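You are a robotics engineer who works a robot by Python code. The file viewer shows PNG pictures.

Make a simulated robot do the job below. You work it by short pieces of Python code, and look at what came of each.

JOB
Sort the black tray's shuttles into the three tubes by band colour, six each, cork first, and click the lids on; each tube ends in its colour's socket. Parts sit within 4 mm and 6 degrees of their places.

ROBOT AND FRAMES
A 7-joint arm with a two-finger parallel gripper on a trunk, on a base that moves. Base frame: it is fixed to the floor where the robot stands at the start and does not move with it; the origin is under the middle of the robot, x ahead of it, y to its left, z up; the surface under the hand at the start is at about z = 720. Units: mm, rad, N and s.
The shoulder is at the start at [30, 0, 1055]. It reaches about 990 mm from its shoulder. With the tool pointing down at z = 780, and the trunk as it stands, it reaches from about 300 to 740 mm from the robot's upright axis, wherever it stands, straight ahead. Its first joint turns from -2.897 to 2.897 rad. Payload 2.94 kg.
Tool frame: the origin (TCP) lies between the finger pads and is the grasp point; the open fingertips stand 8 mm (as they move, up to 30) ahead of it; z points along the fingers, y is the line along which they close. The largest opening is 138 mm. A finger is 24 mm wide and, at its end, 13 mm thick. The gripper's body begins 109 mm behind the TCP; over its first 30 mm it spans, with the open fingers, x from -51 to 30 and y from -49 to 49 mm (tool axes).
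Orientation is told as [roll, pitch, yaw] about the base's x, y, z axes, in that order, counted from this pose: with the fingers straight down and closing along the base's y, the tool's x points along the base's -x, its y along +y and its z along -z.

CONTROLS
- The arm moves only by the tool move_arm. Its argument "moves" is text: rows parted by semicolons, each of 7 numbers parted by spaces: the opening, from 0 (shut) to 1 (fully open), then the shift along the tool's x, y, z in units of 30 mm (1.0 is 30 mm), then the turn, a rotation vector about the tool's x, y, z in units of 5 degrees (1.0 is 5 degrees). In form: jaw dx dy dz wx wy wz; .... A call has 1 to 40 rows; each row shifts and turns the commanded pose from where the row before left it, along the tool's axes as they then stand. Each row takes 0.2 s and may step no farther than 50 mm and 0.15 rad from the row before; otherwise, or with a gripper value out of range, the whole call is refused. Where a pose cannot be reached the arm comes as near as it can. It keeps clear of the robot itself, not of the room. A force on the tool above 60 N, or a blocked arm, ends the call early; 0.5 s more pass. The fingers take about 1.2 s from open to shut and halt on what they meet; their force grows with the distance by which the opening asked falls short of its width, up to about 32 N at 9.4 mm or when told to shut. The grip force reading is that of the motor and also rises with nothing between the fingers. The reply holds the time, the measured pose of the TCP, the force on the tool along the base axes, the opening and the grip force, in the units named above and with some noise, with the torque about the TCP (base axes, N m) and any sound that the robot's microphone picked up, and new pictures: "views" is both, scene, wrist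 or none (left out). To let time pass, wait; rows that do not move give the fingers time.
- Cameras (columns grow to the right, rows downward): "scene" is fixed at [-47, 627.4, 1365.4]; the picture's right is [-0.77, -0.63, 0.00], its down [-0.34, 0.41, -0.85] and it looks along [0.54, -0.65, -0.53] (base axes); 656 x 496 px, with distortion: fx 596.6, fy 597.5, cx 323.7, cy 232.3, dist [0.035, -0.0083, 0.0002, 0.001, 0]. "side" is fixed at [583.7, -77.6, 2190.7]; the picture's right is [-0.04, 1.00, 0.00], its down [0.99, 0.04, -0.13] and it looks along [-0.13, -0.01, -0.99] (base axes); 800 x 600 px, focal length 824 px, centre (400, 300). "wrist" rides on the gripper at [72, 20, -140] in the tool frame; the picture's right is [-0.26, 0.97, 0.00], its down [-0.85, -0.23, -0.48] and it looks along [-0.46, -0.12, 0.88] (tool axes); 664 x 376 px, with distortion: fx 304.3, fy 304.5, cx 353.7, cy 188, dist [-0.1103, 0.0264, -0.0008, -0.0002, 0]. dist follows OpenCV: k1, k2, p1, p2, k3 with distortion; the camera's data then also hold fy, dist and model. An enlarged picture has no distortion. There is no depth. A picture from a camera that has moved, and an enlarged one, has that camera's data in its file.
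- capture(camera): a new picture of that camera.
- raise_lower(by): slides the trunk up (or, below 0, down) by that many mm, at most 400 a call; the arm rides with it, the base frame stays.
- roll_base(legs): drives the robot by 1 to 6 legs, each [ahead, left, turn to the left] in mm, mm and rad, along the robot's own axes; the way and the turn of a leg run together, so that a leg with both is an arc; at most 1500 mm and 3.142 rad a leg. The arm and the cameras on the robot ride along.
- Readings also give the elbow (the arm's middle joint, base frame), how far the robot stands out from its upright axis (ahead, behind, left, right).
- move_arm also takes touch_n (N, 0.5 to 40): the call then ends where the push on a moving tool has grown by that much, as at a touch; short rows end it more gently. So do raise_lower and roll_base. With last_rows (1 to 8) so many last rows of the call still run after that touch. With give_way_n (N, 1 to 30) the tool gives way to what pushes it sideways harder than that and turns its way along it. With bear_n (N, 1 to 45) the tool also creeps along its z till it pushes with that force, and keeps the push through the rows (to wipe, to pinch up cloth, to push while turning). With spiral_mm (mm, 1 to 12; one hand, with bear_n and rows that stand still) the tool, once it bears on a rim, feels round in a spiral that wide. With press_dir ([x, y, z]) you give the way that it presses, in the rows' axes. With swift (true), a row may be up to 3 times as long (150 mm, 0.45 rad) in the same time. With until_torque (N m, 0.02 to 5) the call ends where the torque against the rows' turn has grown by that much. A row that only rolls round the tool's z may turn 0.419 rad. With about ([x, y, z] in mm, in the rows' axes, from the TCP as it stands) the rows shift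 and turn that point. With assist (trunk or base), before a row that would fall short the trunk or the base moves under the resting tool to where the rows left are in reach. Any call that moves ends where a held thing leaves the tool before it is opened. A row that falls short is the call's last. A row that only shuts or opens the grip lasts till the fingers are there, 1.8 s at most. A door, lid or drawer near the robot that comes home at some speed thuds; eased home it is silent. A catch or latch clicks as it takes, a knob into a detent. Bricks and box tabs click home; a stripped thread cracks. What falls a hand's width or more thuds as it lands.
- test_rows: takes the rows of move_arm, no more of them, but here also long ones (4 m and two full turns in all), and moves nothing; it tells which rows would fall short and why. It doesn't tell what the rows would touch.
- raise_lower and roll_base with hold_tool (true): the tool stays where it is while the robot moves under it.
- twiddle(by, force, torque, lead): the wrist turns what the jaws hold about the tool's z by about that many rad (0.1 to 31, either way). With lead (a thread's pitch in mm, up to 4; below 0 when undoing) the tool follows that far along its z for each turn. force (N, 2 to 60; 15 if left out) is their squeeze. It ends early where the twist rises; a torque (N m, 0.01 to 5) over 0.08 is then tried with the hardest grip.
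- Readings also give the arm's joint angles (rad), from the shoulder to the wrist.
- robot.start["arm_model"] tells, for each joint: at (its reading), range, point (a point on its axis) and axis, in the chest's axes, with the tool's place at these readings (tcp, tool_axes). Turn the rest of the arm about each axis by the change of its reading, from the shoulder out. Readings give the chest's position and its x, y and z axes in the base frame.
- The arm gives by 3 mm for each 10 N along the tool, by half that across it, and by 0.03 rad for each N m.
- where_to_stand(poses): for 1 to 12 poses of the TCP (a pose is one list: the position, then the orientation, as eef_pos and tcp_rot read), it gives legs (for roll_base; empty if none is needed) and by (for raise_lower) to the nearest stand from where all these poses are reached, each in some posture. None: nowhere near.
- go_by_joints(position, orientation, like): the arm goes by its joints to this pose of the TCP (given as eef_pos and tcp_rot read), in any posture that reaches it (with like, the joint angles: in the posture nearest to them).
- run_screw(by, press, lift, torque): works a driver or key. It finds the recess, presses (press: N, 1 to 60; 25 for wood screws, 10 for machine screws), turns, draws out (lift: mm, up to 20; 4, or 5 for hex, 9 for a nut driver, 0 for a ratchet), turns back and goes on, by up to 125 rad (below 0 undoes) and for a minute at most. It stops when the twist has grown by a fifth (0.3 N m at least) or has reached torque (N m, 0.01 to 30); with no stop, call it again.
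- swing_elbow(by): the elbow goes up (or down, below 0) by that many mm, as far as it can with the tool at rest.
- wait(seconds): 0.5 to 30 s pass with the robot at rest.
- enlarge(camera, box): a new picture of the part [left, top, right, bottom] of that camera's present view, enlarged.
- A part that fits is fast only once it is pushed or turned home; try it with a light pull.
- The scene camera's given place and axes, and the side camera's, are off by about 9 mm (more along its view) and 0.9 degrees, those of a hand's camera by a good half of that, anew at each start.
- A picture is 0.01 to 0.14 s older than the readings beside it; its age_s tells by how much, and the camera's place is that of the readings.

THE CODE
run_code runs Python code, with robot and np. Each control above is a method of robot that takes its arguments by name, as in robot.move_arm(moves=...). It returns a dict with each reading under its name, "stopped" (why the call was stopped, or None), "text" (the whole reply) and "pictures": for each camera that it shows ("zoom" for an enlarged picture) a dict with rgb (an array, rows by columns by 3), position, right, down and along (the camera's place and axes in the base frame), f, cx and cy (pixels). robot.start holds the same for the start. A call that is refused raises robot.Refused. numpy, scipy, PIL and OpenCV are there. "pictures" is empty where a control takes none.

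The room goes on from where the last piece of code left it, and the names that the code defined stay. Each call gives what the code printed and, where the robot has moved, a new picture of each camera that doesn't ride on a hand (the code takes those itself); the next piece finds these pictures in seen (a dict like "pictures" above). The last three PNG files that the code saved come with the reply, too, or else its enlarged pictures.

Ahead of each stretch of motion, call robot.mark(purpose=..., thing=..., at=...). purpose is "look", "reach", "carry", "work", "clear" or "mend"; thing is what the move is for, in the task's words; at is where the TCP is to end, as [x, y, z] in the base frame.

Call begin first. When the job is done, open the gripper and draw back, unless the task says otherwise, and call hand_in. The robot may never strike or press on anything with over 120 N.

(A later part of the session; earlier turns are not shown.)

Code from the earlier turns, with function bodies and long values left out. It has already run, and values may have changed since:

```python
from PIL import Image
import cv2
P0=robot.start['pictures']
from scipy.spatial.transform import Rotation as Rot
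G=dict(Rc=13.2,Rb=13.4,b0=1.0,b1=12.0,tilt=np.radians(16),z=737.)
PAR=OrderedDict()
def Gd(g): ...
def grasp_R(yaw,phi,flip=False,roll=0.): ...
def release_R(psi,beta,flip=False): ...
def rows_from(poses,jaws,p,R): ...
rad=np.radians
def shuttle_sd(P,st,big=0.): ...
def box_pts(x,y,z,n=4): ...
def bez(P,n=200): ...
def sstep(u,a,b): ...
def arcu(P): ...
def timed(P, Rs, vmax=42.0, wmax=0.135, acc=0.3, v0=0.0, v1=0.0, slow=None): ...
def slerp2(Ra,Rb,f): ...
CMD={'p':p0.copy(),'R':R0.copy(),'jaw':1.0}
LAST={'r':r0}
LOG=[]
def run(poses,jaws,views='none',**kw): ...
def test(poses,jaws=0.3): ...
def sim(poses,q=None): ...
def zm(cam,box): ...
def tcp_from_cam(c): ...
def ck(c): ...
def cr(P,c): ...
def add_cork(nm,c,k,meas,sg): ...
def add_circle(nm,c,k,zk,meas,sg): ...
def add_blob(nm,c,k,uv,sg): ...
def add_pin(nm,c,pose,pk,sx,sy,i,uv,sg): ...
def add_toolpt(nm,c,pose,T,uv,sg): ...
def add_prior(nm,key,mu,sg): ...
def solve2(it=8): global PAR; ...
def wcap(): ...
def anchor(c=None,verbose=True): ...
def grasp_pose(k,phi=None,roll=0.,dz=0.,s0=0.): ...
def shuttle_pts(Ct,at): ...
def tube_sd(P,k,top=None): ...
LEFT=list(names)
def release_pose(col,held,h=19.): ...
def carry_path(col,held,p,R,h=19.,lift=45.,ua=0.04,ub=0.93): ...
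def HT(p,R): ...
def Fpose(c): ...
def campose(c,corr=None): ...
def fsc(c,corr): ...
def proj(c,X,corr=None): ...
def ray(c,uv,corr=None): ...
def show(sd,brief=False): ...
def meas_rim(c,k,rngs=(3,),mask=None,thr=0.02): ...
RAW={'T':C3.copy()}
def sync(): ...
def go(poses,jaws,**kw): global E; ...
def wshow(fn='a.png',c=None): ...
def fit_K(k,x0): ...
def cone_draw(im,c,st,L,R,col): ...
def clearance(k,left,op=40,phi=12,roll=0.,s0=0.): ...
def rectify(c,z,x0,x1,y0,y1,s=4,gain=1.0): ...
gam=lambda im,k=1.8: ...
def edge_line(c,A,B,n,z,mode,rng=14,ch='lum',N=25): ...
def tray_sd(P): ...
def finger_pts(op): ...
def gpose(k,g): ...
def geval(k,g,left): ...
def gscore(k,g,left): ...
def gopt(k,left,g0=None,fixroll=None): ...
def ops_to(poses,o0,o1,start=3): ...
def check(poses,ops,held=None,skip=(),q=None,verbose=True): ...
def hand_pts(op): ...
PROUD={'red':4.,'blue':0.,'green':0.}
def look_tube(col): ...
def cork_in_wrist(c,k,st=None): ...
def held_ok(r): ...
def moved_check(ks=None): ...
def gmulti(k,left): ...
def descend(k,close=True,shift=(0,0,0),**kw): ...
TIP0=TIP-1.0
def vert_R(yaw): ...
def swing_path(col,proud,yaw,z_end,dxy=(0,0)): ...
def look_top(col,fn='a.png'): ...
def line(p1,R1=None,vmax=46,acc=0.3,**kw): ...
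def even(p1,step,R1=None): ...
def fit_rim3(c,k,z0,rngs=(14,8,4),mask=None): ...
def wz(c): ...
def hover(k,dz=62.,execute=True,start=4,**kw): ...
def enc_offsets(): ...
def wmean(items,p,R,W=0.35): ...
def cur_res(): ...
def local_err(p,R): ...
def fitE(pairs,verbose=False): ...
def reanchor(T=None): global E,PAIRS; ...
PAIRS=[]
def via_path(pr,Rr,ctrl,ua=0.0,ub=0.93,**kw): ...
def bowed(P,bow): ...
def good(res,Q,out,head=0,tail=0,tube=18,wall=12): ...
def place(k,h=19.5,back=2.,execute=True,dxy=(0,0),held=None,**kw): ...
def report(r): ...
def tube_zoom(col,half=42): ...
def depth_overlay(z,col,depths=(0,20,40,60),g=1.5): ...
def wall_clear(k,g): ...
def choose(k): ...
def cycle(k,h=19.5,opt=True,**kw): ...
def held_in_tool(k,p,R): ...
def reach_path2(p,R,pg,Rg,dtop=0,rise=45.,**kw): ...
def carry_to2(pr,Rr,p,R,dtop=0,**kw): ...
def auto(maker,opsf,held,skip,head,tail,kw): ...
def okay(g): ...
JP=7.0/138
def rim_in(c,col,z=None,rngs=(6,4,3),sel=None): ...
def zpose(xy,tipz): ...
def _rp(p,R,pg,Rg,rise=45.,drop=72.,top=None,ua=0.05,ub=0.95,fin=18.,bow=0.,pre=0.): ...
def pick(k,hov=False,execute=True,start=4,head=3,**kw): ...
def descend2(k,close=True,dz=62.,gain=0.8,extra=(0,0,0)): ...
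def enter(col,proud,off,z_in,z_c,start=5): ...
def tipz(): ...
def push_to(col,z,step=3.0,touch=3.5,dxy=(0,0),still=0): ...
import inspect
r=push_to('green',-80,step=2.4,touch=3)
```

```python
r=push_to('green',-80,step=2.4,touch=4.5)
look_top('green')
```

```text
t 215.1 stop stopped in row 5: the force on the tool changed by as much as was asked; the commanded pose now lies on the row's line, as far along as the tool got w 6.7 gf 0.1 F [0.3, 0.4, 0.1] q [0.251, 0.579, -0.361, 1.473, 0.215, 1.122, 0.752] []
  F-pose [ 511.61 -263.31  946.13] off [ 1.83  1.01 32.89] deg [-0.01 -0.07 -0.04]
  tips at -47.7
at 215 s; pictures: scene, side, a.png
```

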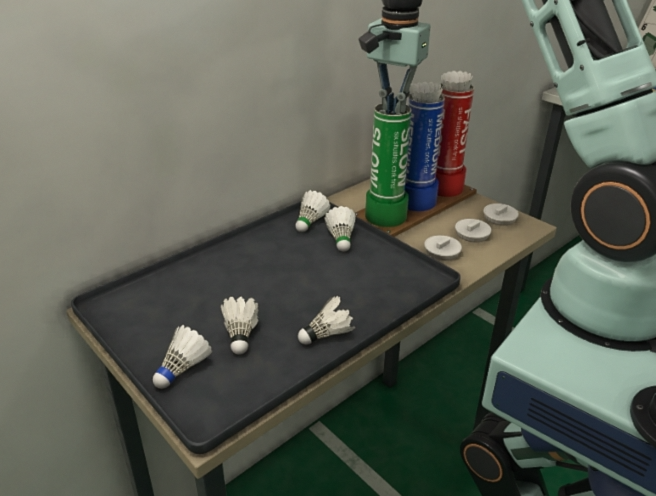

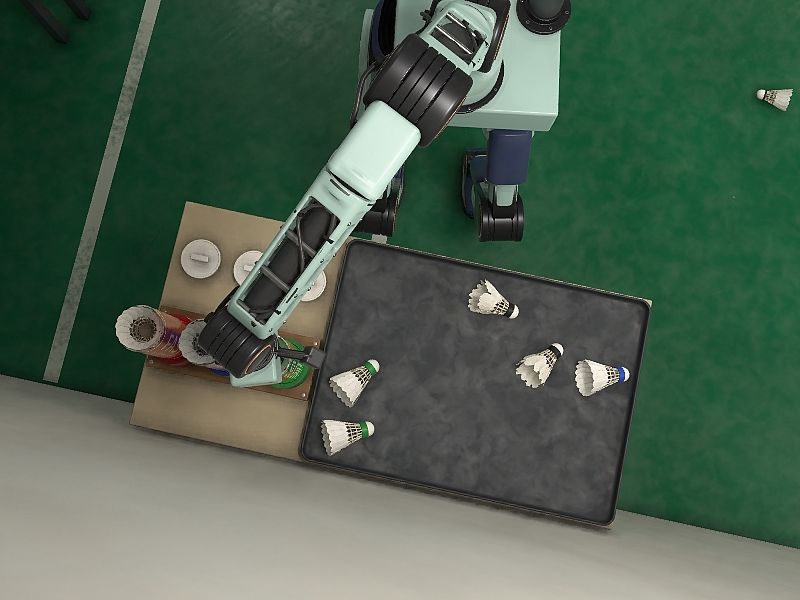

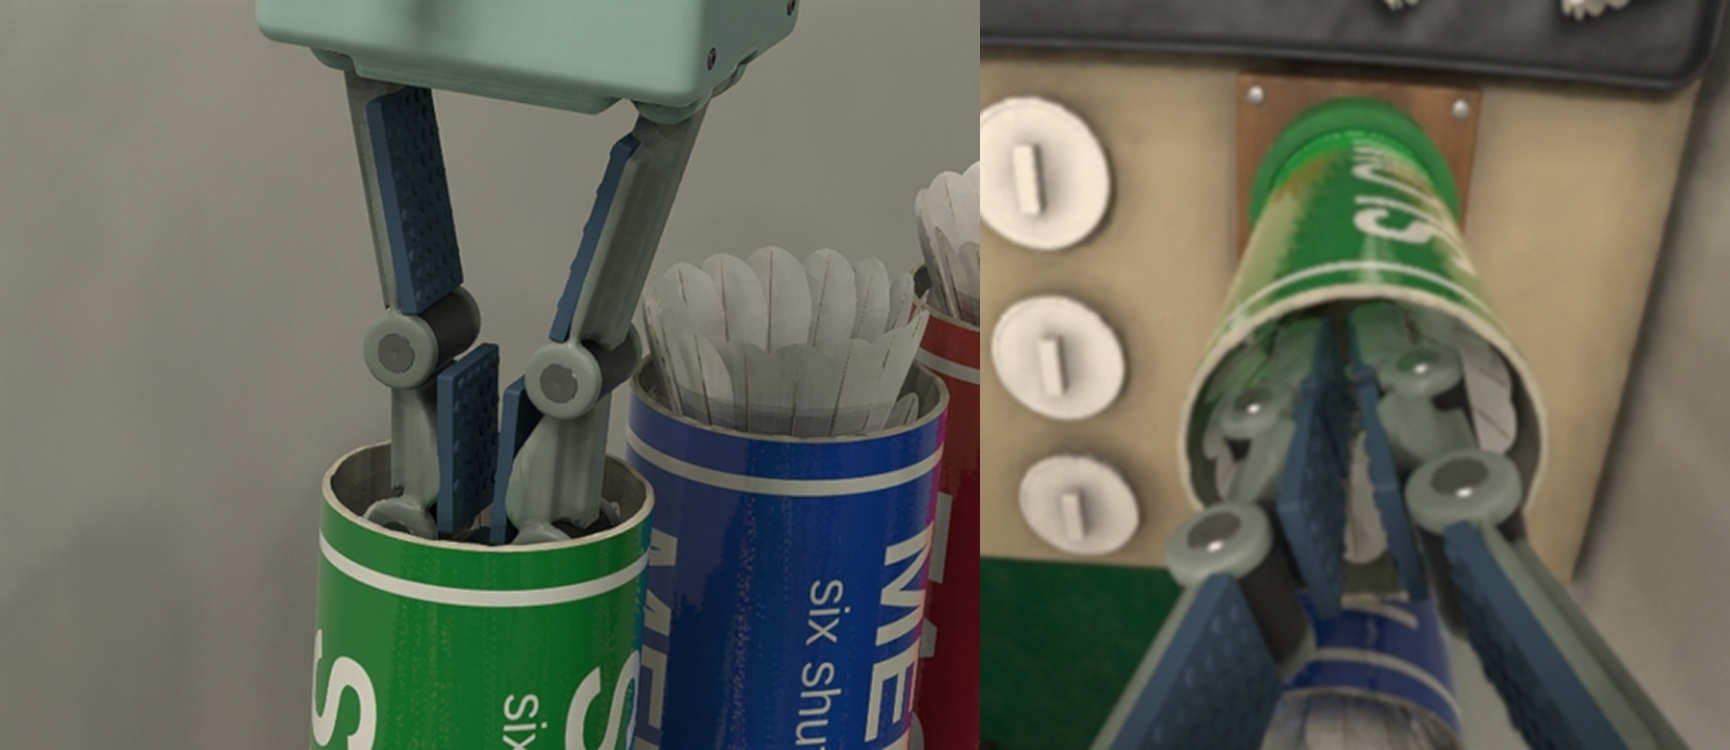

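```python
z=zm('wrist',[270,120,450,300]); Image.fromarray(gam(cv2.resize(z['rgb'],(1000,1000),interpolation=cv2.INTER_CUBIC),1.4)).save('a.png')
uv=proj(dict(P0['scene'],cam='scene'),np.r_[PAR['green'],965]); zc=zm('scene',[uv[0]-28,uv[1]-22,uv[0]+28,uv[1]+20]); Image.fromarray(gam(zc['rgb'],1.4)).save('b.png')
print(rim_in(zc,'green')[:3], rim_in(LAST['c'],'green')[:3], CMD['p'])
print(LAST['r']['text'])
```

```text
(array([ 511.62, -262.86]), np.int64(21), np.float64(0.5388134682651314)) (array([ 513.09, -263.7 ]), np.int64(23), np.float64(0.18683563055425456)) [ 511.29 -263.15  945.56]
time: 215.1
eef_pos: [512.4, -263.2, 945.8]
tcp_rot: [0.002, -0.006, -1.403]
wrist_force: [0.3, 0.4, 0.1]
ft_torque: [0.01, 0.02, -0.04]
gripper_width: 6.7
finger_force: 0.1
joint angles: [0.251, 0.579, -0.361, 1.473, 0.215, 1.122, 0.752]
elbow: [242.4, -65.7, 1338.5]
joints allow a turn about the tool's z of: [2.793, -4.538]
trunk travel left (down, up): [-275.0, 179.0]
robot x, y, heading: [-5.7, -1.2, 0.001]
stands out: [563.0, 283.0, 283.0, 316.0]
chest position: [-0.5, 0.0, 1055.8]
chest axes: [[1.0, 0.0, 0.0], [0.0, 1.0, 0.0], [0.0, 0.0, 1.0]]
stops so far: 1
stopped in row 5: the force on the tool changed by as much as was asked; the commanded pose now lies on the row's line, as far along as the tool got
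at 215 s; pictures: a.png, b.png
```

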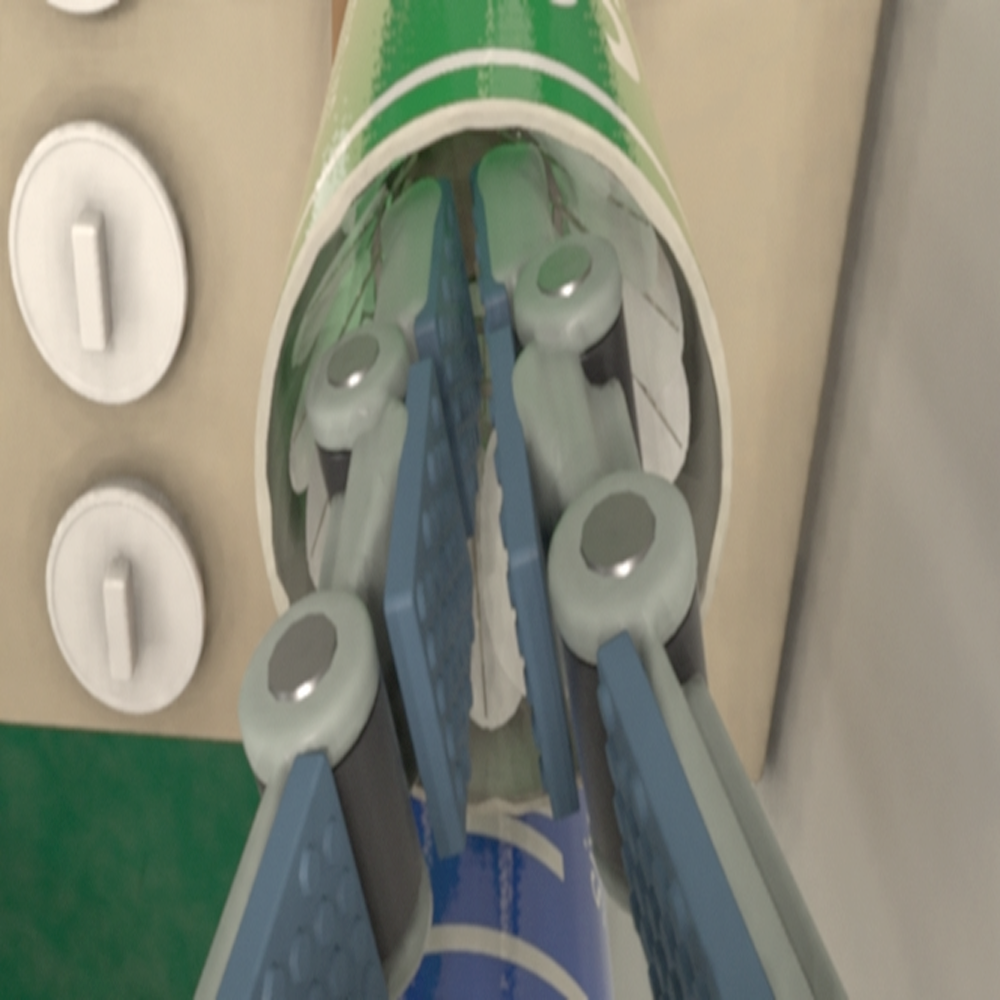

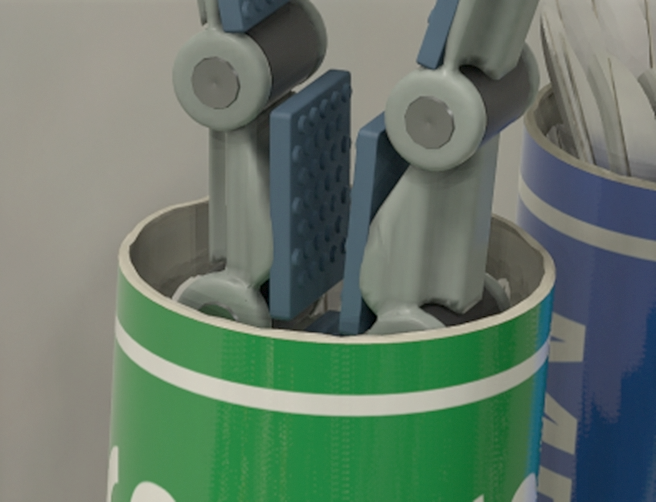

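```python
from PIL import ImageDraw
z=zm('wrist',[270,150,450,290]); im=gam(z['rgb'],1.4); s=2
I=Image.fromarray(cv2.resize(im,None,fx=s,fy=s,interpolation=cv2.INTER_CUBIC)); d=ImageDraw.Draw(I)
ctr=rim_in(LAST['c'],'green')[0]
th=np.linspace(0,2*np.pi,90)
for dz,colr,rr in [(0,'red',33.7),(-10,'yellow',32.3),(-20,'cyan',32.3),(-30,'magenta',32.3)]:
    for t in th:
        u=proj(z,np.r_[ctr+rr*np.array([np.cos(t),np.sin(t)]),PAR['tz'][0]+dz]); u=(u+0.5)*s-0.5; d.ellipse([u[0]-1.5,u[1]-1.5,u[0]+1.5,u[1]+1.5],fill=colr)
I.save('a.png')
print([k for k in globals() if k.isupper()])
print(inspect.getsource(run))
```

```text
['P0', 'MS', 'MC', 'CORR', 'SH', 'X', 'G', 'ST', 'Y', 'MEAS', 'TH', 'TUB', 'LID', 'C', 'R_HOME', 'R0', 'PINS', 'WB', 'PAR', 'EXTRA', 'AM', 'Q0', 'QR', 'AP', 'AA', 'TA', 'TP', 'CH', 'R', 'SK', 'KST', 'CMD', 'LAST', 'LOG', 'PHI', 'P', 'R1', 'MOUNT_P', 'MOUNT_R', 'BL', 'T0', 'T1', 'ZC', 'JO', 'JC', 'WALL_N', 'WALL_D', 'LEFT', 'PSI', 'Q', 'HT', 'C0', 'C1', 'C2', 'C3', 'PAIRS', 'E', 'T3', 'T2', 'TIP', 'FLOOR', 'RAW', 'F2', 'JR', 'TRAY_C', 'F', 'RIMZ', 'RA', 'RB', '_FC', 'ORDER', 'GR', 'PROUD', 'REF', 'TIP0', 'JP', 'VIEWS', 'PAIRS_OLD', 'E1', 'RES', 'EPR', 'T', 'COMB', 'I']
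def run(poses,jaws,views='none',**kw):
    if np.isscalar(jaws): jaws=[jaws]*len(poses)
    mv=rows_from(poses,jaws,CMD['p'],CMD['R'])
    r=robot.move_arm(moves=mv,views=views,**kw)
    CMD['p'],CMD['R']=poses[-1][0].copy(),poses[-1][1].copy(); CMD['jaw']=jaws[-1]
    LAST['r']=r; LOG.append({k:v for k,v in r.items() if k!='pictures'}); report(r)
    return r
at 215 s; pictures: a.png
```

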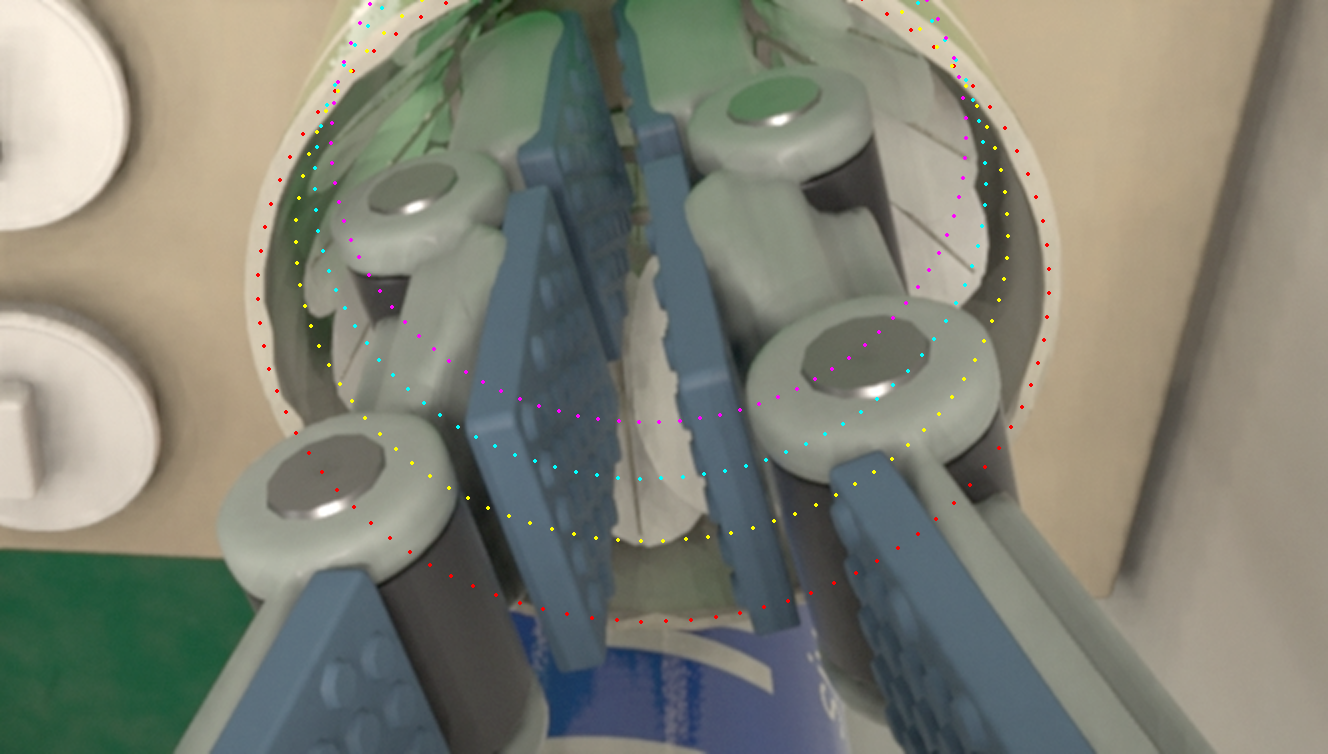

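```python
for l in LOG:
    p=np.array(l['eef_pos'])
    if abs(l['tcp_rot'][0])<0.03 and abs(l['tcp_rot'][1])<0.03 and p[2]>880 and p[1]<-200:
        print(l['time'],p, 'tips',round(p[2]-TIP0-967.5,1),'w',l['gripper_width'],'gf',l['finger_force'],'F',l['wrist_force'],(l['stopped'] or '')[:18])
print(G)
im=gam(zc['rgb'],1.6); s=2
I=Image.fromarray(cv2.resize(im,None,fx=s,fy=s,interpolation=cv2.INTER_CUBIC)); d=ImageDraw.Draw(I)
ctr=rim_in(zc,'green')[0]
for dz,colr,rr in [(0,'red',33.7),(-10,'yellow',32.3),(-20,'cyan',32.3),(-30,'magenta',32.3)]:
    for t in th:
        u=proj(zc,np.r_[ctr+rr*np.array([np.cos(t),np.sin(t)]),PAR['tz'][0]+dz]); u=(u+0.5)*s-0.5; d.ellipse([u[0]-1.5,u[1]-1.5,u[0]+1.5,u[1]+1.5],fill=colr)
I.save('a.png')
```

```text
51.5 [ 482.  -453.  1000.9] tips 7.7 w 4.5 gf 0.1 F [-0.8, -0.5, 0.6] 
54.7 [ 479.5 -452.5  943.7] tips -49.5 w 0.0 gf 0.1 F [-0.3, -0.2, 0.2] stopped in row 8: 
57.5 [ 480.6 -451.7  929.1] tips -64.1 w 0.0 gf 0.1 F [-0.2, -0.3, 0.0] 
59.2 [ 480.7 -451.9  909.7] tips -83.5 w 0.0 gf 0.1 F [-0.4, 0.2, 0.2] 
60.9 [ 480.8 -452.5  955. ] tips -38.2 w 0.0 gf 0.1 F [-0.6, -0.3, -1.0] 
64.9 [ 480.2 -452.   942.5] tips -50.7 w 0.0 gf 0.1 F [0.2, 0.0, -0.7] stopped in row 5: 
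67.3 [ 479.9 -453.5  921.9] tips -71.3 w 0.0 gf 0.0 F [-0.8, -0.4, -0.4] 
69.5 [ 483.7 -463.7  921.5] tips -71.7 w 0.0 gf 22.5 F [1.5, -1.1, -0.4] 
70.5 [ 482.4 -459.2  924.5] tips -68.7 w 0.0 gf 25.3 F [0.1, 0.3, 0.6] stopped in row 3: 
72.8 [ 481.8 -452.5 1016.7] tips 23.5 w 0.0 gf 24.9 F [-0.4, 0.9, -0.2] 
152.6 [ 496.5 -360.2 1011.7] tips 18.5 w 7.7 gf 0.2 F [-0.6, 0.3, 0.7] 
154.6 [ 497.3 -359.5  973.4] tips -19.8 w 7.7 gf 0.0 F [0.7, 0.1, -0.4] 
157.3 [ 498.3 -359.6  936.7] tips -56.5 w 7.2 gf 0.1 F [0.3, -0.2, 0.0] 
159.4 [ 497.3 -358.8  913. ] tips -80.2 w 7.2 gf 0.1 F [-0.1, -0.4, -0.3] 
161.1 [ 496.  -357.7  940. ] tips -53.2 w 0.0 gf 25.8 F [-0.2, 0.3, 0.9] 
208.1 [ 511.3 -261.4  998.2] tips 5.0 w 6.7 gf 0.0 F [0.8, -0.8, 0.2] 
212.4 [ 511.3 -262.5  953.7] tips -39.5 w 6.7 gf 0.0 F [0.0, 0.2, -0.2] stopped in row 18:
213.6 [ 511.6 -262.6  949.8] tips -43.4 w 6.7 gf 0.1 F [-0.1, 0.0, -0.2] stopped in row 3: 
215.1 [ 512.4 -263.2  945.8] tips -47.4 w 6.7 gf 0.1 F [0.3, 0.4, 0.1] stopped in row 5: 
{'Rc': np.float64(12.75206151663108), 'Rb': np.float64(13.025851429223966), 'b0': np.float64(1.0076861244233914), 'b1': np.float64(12.188539805410525), 'tilt': np.float64(0.23947731947953027), 'z': np.float64(740.2686194581089)}
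at 215 s; pictures: a.png
```

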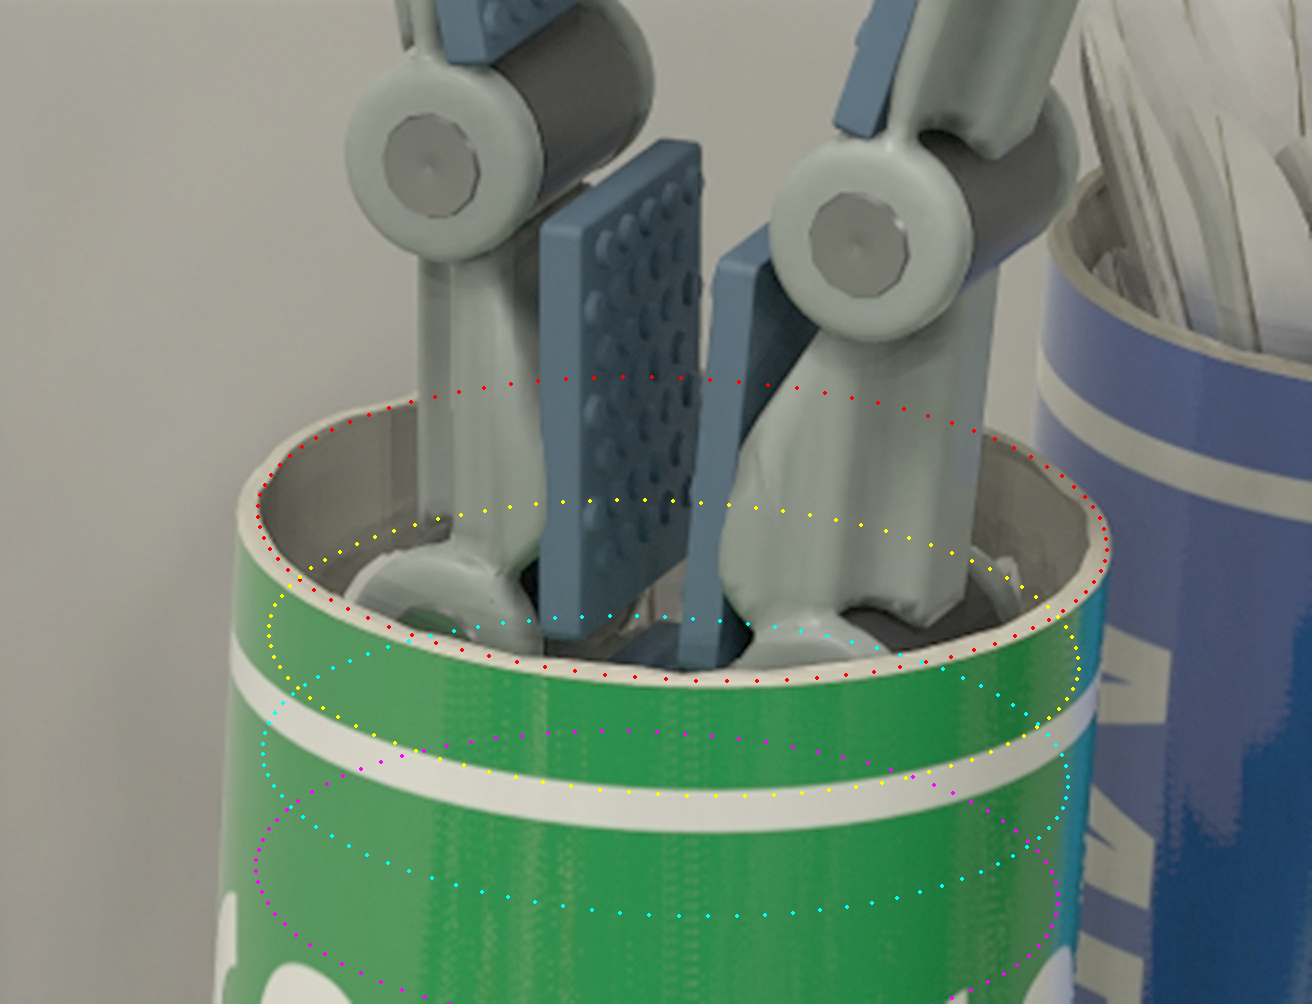

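```python
def ringpic(col,fn='a.png'):
    z=zm('wrist',[270,150,450,290]); im=gam(z['rgb'],1.4); s=1.5
    I=Image.fromarray(cv2.resize(im,None,fx=s,fy=s,interpolation=cv2.INTER_CUBIC)); d=ImageDraw.Draw(I)
    ctr=rim_in(LAST['c'],col)[0]
    for dz,colr,rr in [(0,'red',33.7),(-10,'yellow',32.3),(-20,'cyan',32.3),(-30,'magenta',32.3)]:
        for t in th:
            u=proj(z,np.r_[ctr+rr*np.array([np.cos(t),np.sin(t)]),PAR['tz'][0]+dz]); u=(u+0.5)*s-0.5; d.ellipse([u[0]-1.2,u[1]-1.2,u[0]+1.2,u[1]+1.2],fill=colr)
    uv=proj(dict(P0['scene'],cam='scene'),np.r_[PAR[col],965]); zc=zm('scene',[uv[0]-28,uv[1]-22,uv[0]+28,uv[1]+20])
    A=np.array(I); B=gam(zc['rgb'],1.5); B=cv2.resize(B,(int(B.shape[1]*A.shape[0]/B.shape[0]),A.shape[0]))
    Image.fromarray(np.hstack([A,B])).save(fn); print('rim wrist',ctr-PAR[col],'scene',rim_in(zc,col)[0]-PAR[col]); return z,zc
t=CMD['p']+[1.0,3.4,0.5]
robot.mark(purpose='mend',thing='right the cocked top shuttle in the green tube',at=t.round().tolist())
r=go(even(t,1.3),JP,touch_n=3)
if r['stopped']: reanchor()
_=ringpic('green')
```

```text
t 216.1 stop None w 6.7 gf 0.1 F [-0.7, -0.2, 0.7] q [0.243, 0.574, -0.361, 1.478, 0.213, 1.122, 0.761] []
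  F-pose [ 512.28 -259.7   947.73] off [-0.01  0.04  1.67] deg [-0.08 -0.    0.04]
rim wrist [2.06 2.77] scene [ 0.17 -0.32]
at 216 s; pictures: scene, side, a.png
```

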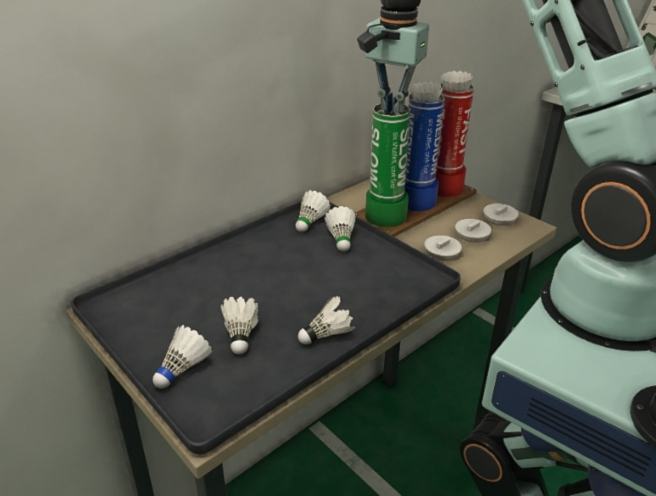

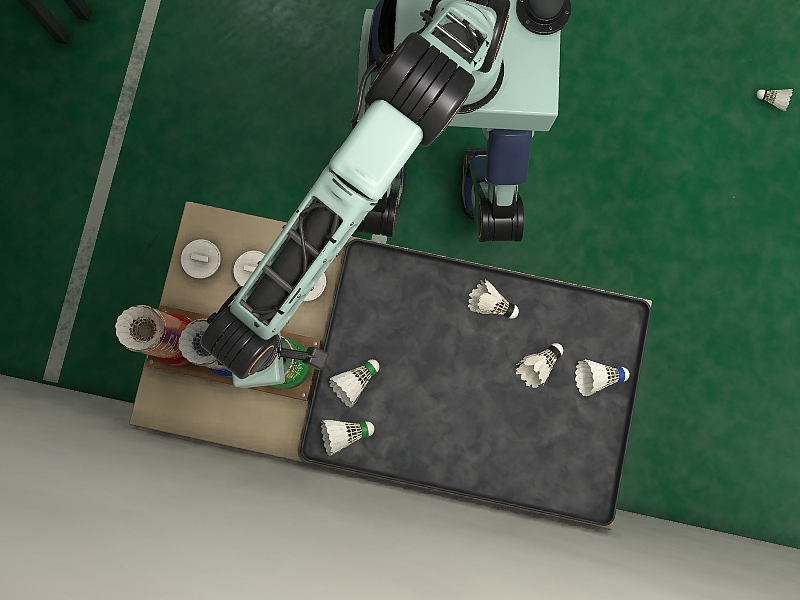

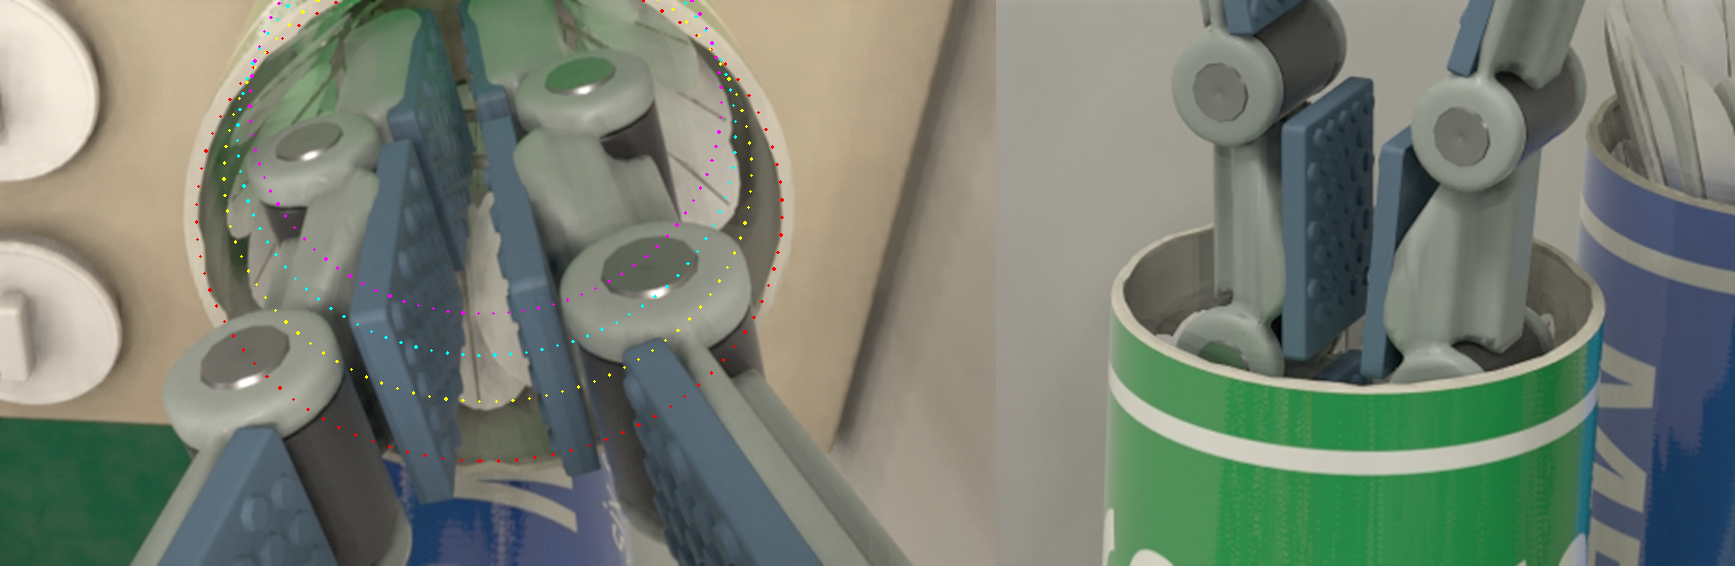

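```python
t=CMD['p']+[1.4,4.8,0.0]
robot.mark(purpose='mend',thing='right the cocked top shuttle in the green tube',at=t.round().tolist())
r=go(even(t,1.25),JP,touch_n=2.5)
if r['stopped']: reanchor()
_=ringpic('green'); print(r['wrist_force'],r['ft_torque'])
```

```text
t 217.5 stop None w 6.7 gf 0.1 F [0.2, 0.0, 0.2] q [0.234, 0.572, -0.361, 1.484, 0.211, 1.121, 0.77] []
  F-pose [ 514.44 -254.    946.77] off [0.75 0.95 0.71] deg [-0.04 -0.04  0.03]
rim wrist [ 1.18 -0.29] scene [-0.18  0.03]
[0.2, 0.0, 0.2] [-0.02, 0.0, 0.0]
at 218 s; pictures: scene, side, a.png
```

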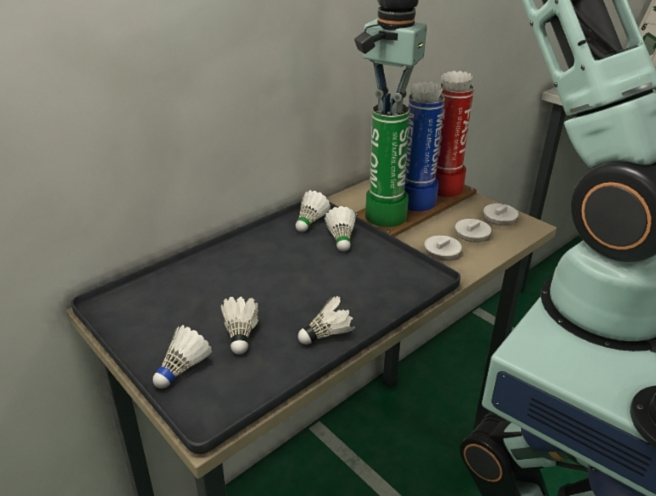

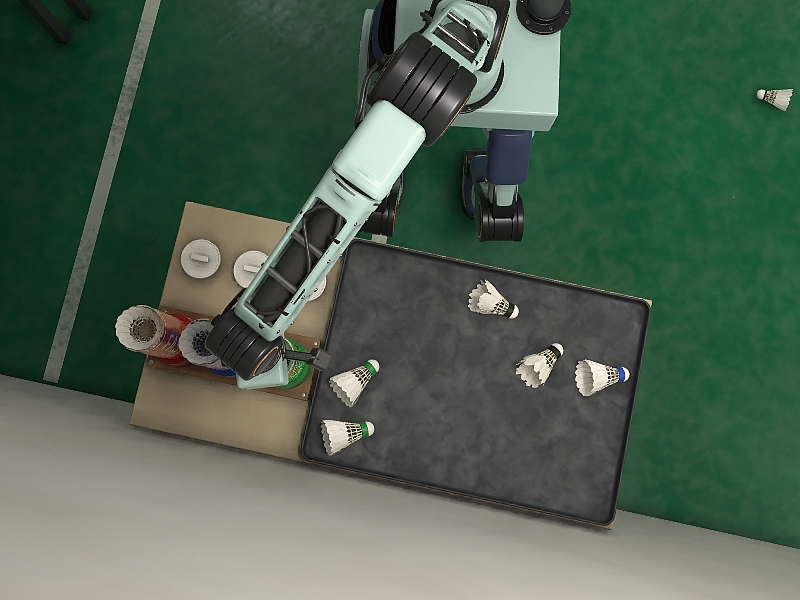

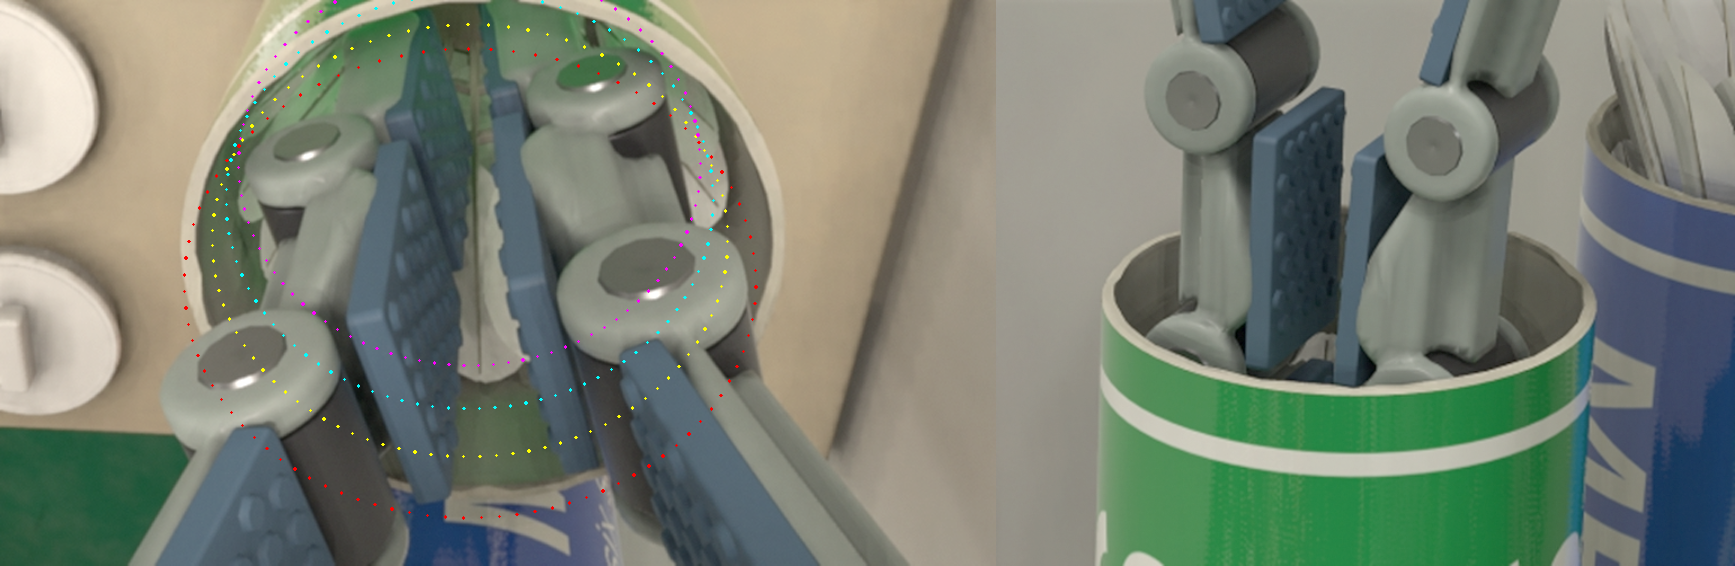

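```python
p0=CMD['p'].copy(); t=np.r_[PAR['green']+np.array([0.0,0.5]),PAR['tz'][0]-80+TIP0]
n=13; f=np.arange(1,n+1)/n
poses=[(np.r_[p0[:2]+(t[:2]-p0[:2])*min(1,x/0.45),p0[2]+(t[2]-p0[2])*x],CMD['R']) for x in f]
robot.mark(purpose='work',thing='push the stack down the green tube',at=t.round().tolist())
r=go(poses,JP,touch_n=4)
if r['stopped']: reanchor()
print(tipz()); _=ringpic('green')
```

```text
t 220.6 stop None w 6.4 gf 0.0 F [0.7, 0.9, 1.3] q [0.255, 0.616, -0.351, 1.51, 0.229, 1.052, 0.744] []
  F-pose [ 512.39 -262.72  914.04] off [0.84 0.3  0.8 ] deg [-0.01  0.07 -0.03]
-80.0
rim wrist [ 1.26 -0.24] scene [-0.31 -0.07]
at 221 s; pictures: scene, side, a.png
```

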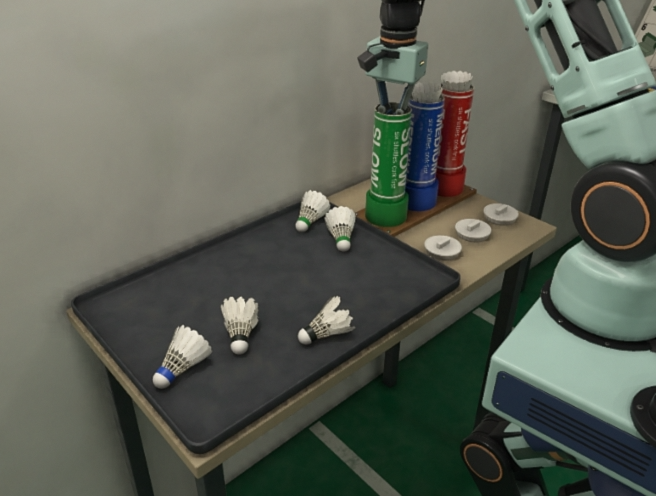

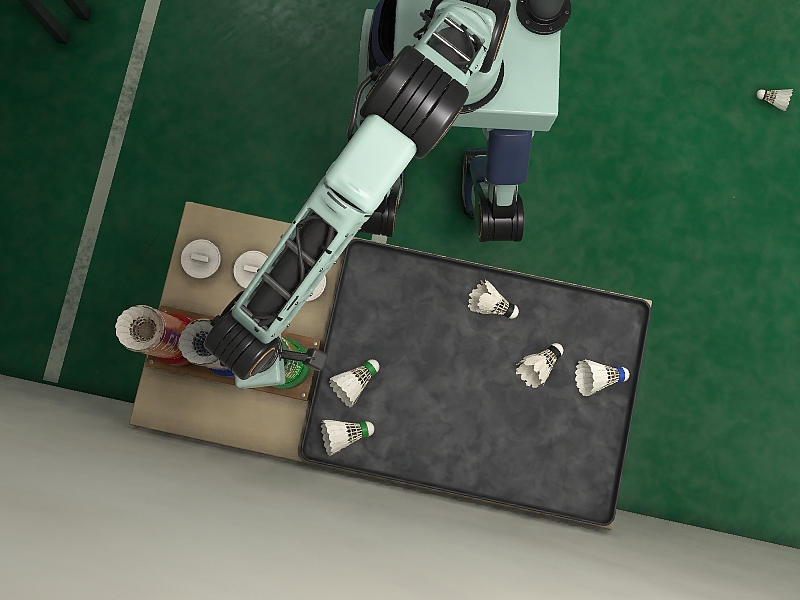

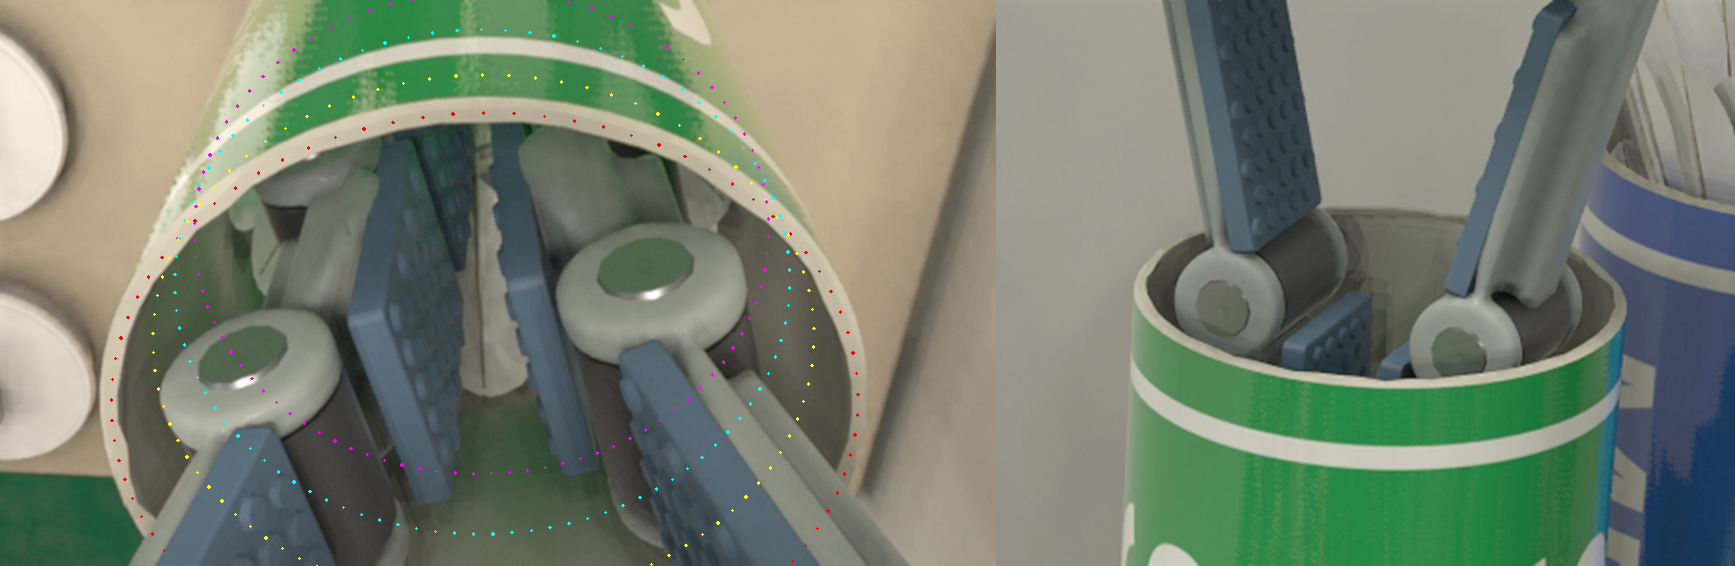

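```python
p0=CMD['p'].copy()
robot.mark(purpose='clear',thing='green tube',at=(p0+[0,0,26]).round().tolist())
poses=[(p0+[0,0,dz],CMD['R']) for dz in (0,3,8,16,26)]
r=go(poses,0.0); print(tipz()); zc=look_top('green')
```

```text
t 222.3 stop None w 0.1 gf 15.6 F [-1.6, -0.5, -0.6] q [0.255, 0.59, -0.358, 1.473, 0.218, 1.121, 0.75] []
  F-pose [ 513.57 -264.69  941.13] off [ 2.02 -1.67  1.89] deg [0.34 0.37 0.05]
-53.02858776831533
at 222 s; pictures: scene, side, a.png
```

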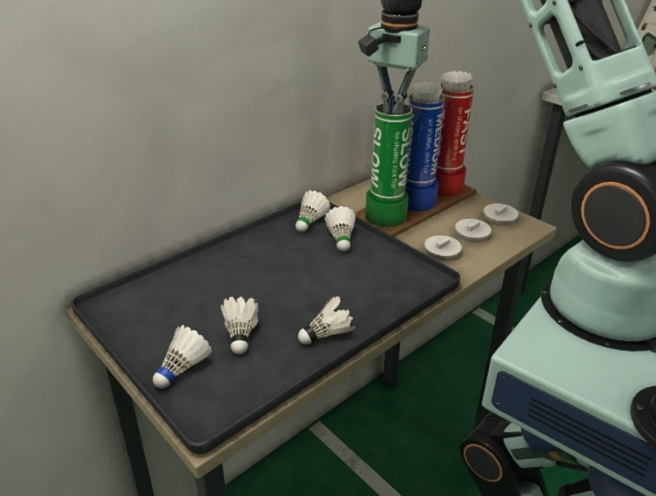

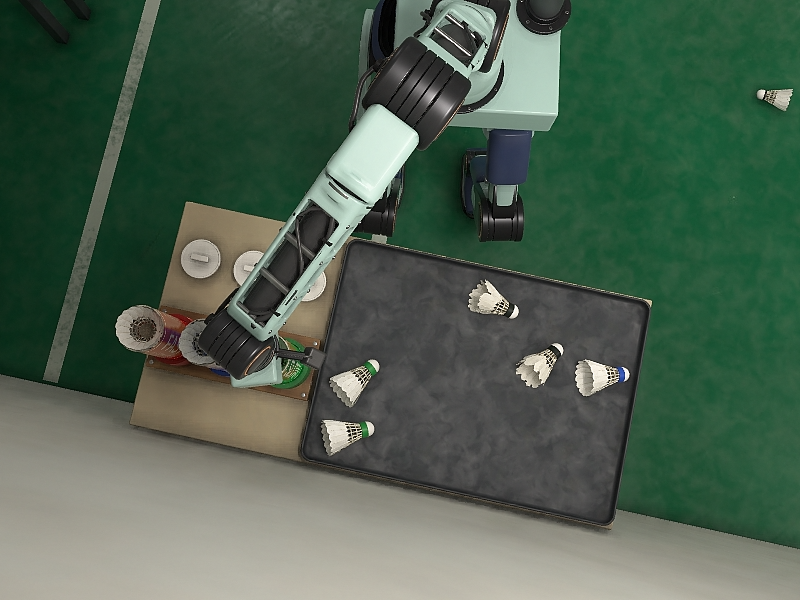

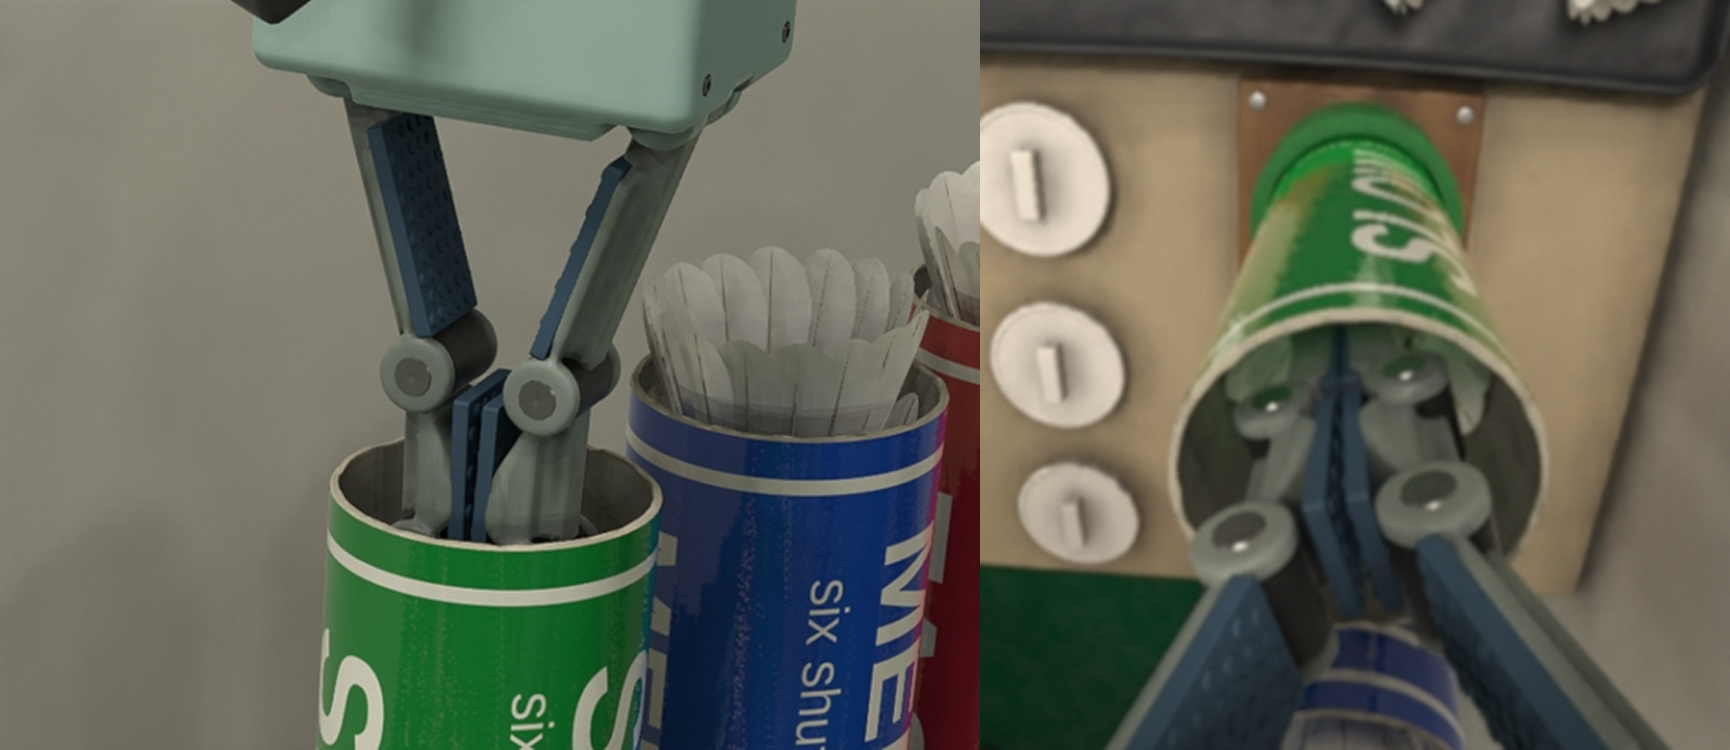

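```python
PAIRS.pop()
for i in range(3):
    c=wcap(); F=Fpose(c); print(F[:3,3]); PAIRS.append((RAW['T'].copy(),{k:v for k,v in c.items() if k!='rgb'}))
LAST['c']=c; LAST['F']=F
E=fitE(PAIRS[-10:],False); sync(); print(CMD['p'],tipz(),len(PAIRS))
PROUD['green']=0.
moved_check()
choose('G2'); ps=pick('G2',pre=72.,rise=35.,start=7,head=7,execute=False)
print(np.array([p for p,R in ps]).round())
```

```text
[ 513.57 -264.69  941.13]
[ 513.57 -264.69  941.13]
[ 513.57 -264.69  941.13]
[ 513.05 -264.36  940.42] -52.82035726018569 3
changed or hidden: {}
G2 [12.  0.  8.  0.  0. 40.] wall 88.2 {'floor': 2.6, 'gap': 7.0, 'own': 7.0}
G2 target [ 511.01 -117.44  758.58] local err [ 0.07  0.24 -0.37]
  plan {'bow': 0, 'dtop': 0} n 17 {'j2': 0.44, 'tube': 21.4, 'wall': 88.2, 'j6': 0.89, 'ik': 0.0, 'sh': 6.8, 'hs': 99.0}
  every row is in reach
[[ 513. -264.  946.]
 [ 513. -264.  962.]
 [ 513. -264.  984.]
 [ 513. -264. 1006.]
 [ 513. -261. 1028.]
 [ 513. -235. 1039.]
 [ 512. -198. 1023.]
 [ 512. -166.  993.]
 [ 511. -143.  955.]
 [ 511. -128.  914.]
 [ 511. -120.  872.]
 [ 511. -118.  839.]
 [ 511. -118.  814.]
 [ 511. -118.  797.]
 [ 511. -118.  779.]
 [ 511. -118.  764.]
 [ 511. -118.  759.]]
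at 222 s; pictures: scene, side
```

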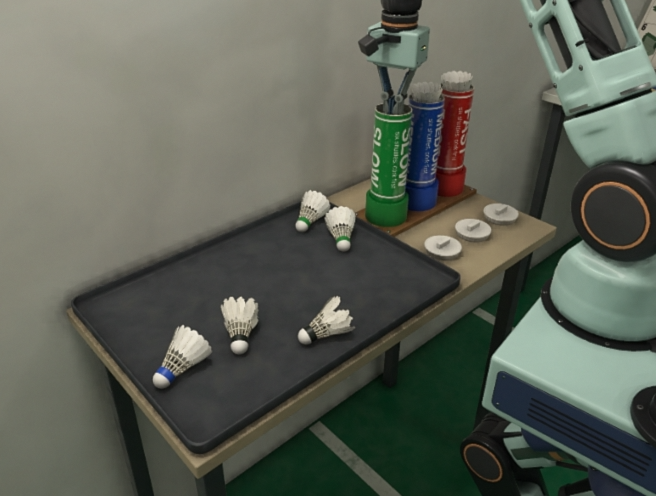

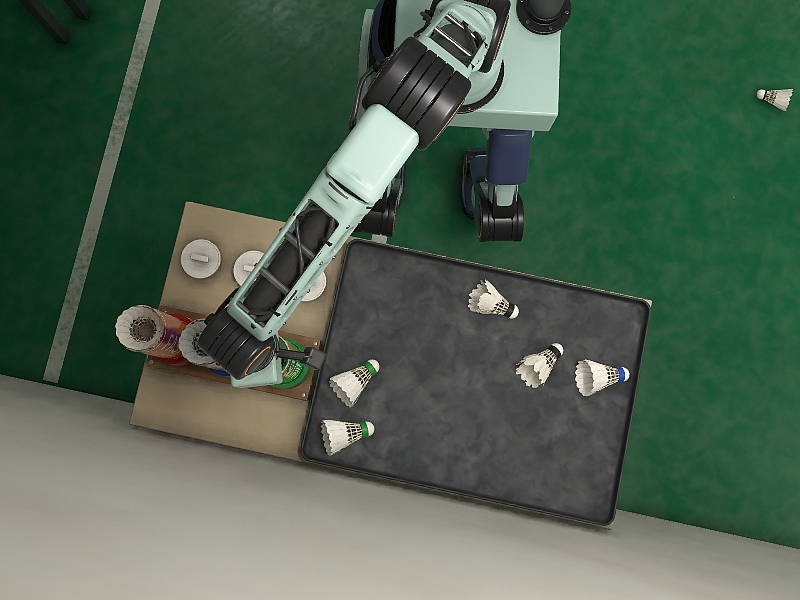

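```python
Rprev=poses[-1][1]
PAIRS=[]; reanchor(HT(np.array([512.4,-263.2,940.3]),Rprev)); print(CMD['p'],np.degrees(Rot.from_matrix(CMD['R']@vert_R(rad(100)).T).as_rotvec()))
r=pick('G2',pre=72.,rise=35.,start=7,head=7); wshow('b.png'); print(held_ok(r))
```

```text
[ 512.4 -263.2  940.3] [-0.12 -0.27 -0.36]
G2 target [ 511.01 -117.44  758.58] local err [ 0.04  0.27 -0.42]
  plan {'bow': 0, 'dtop': 0} n 17 {'j2': 0.44, 'tube': 21.4, 'wall': 88.2, 'j6': 0.89, 'ik': 0.0, 'sh': 6.8, 'hs': 99.0}
  every row is in reach
t 226.4 stop None w 26.1 gf 13.0 F [-0.08, -0.01, 0.06] q [0.202, 0.845, -0.131, 1.597, 0.253, 0.913, 0.326] []
  F-pose [ 508.76 -116.65  759.  ] off [-2.21  1.07  0.  ] deg [0.35 0.38 0.23]
  to target [-2.25  0.8   0.43]
True
at 226 s; pictures: scene, side, b.png
```

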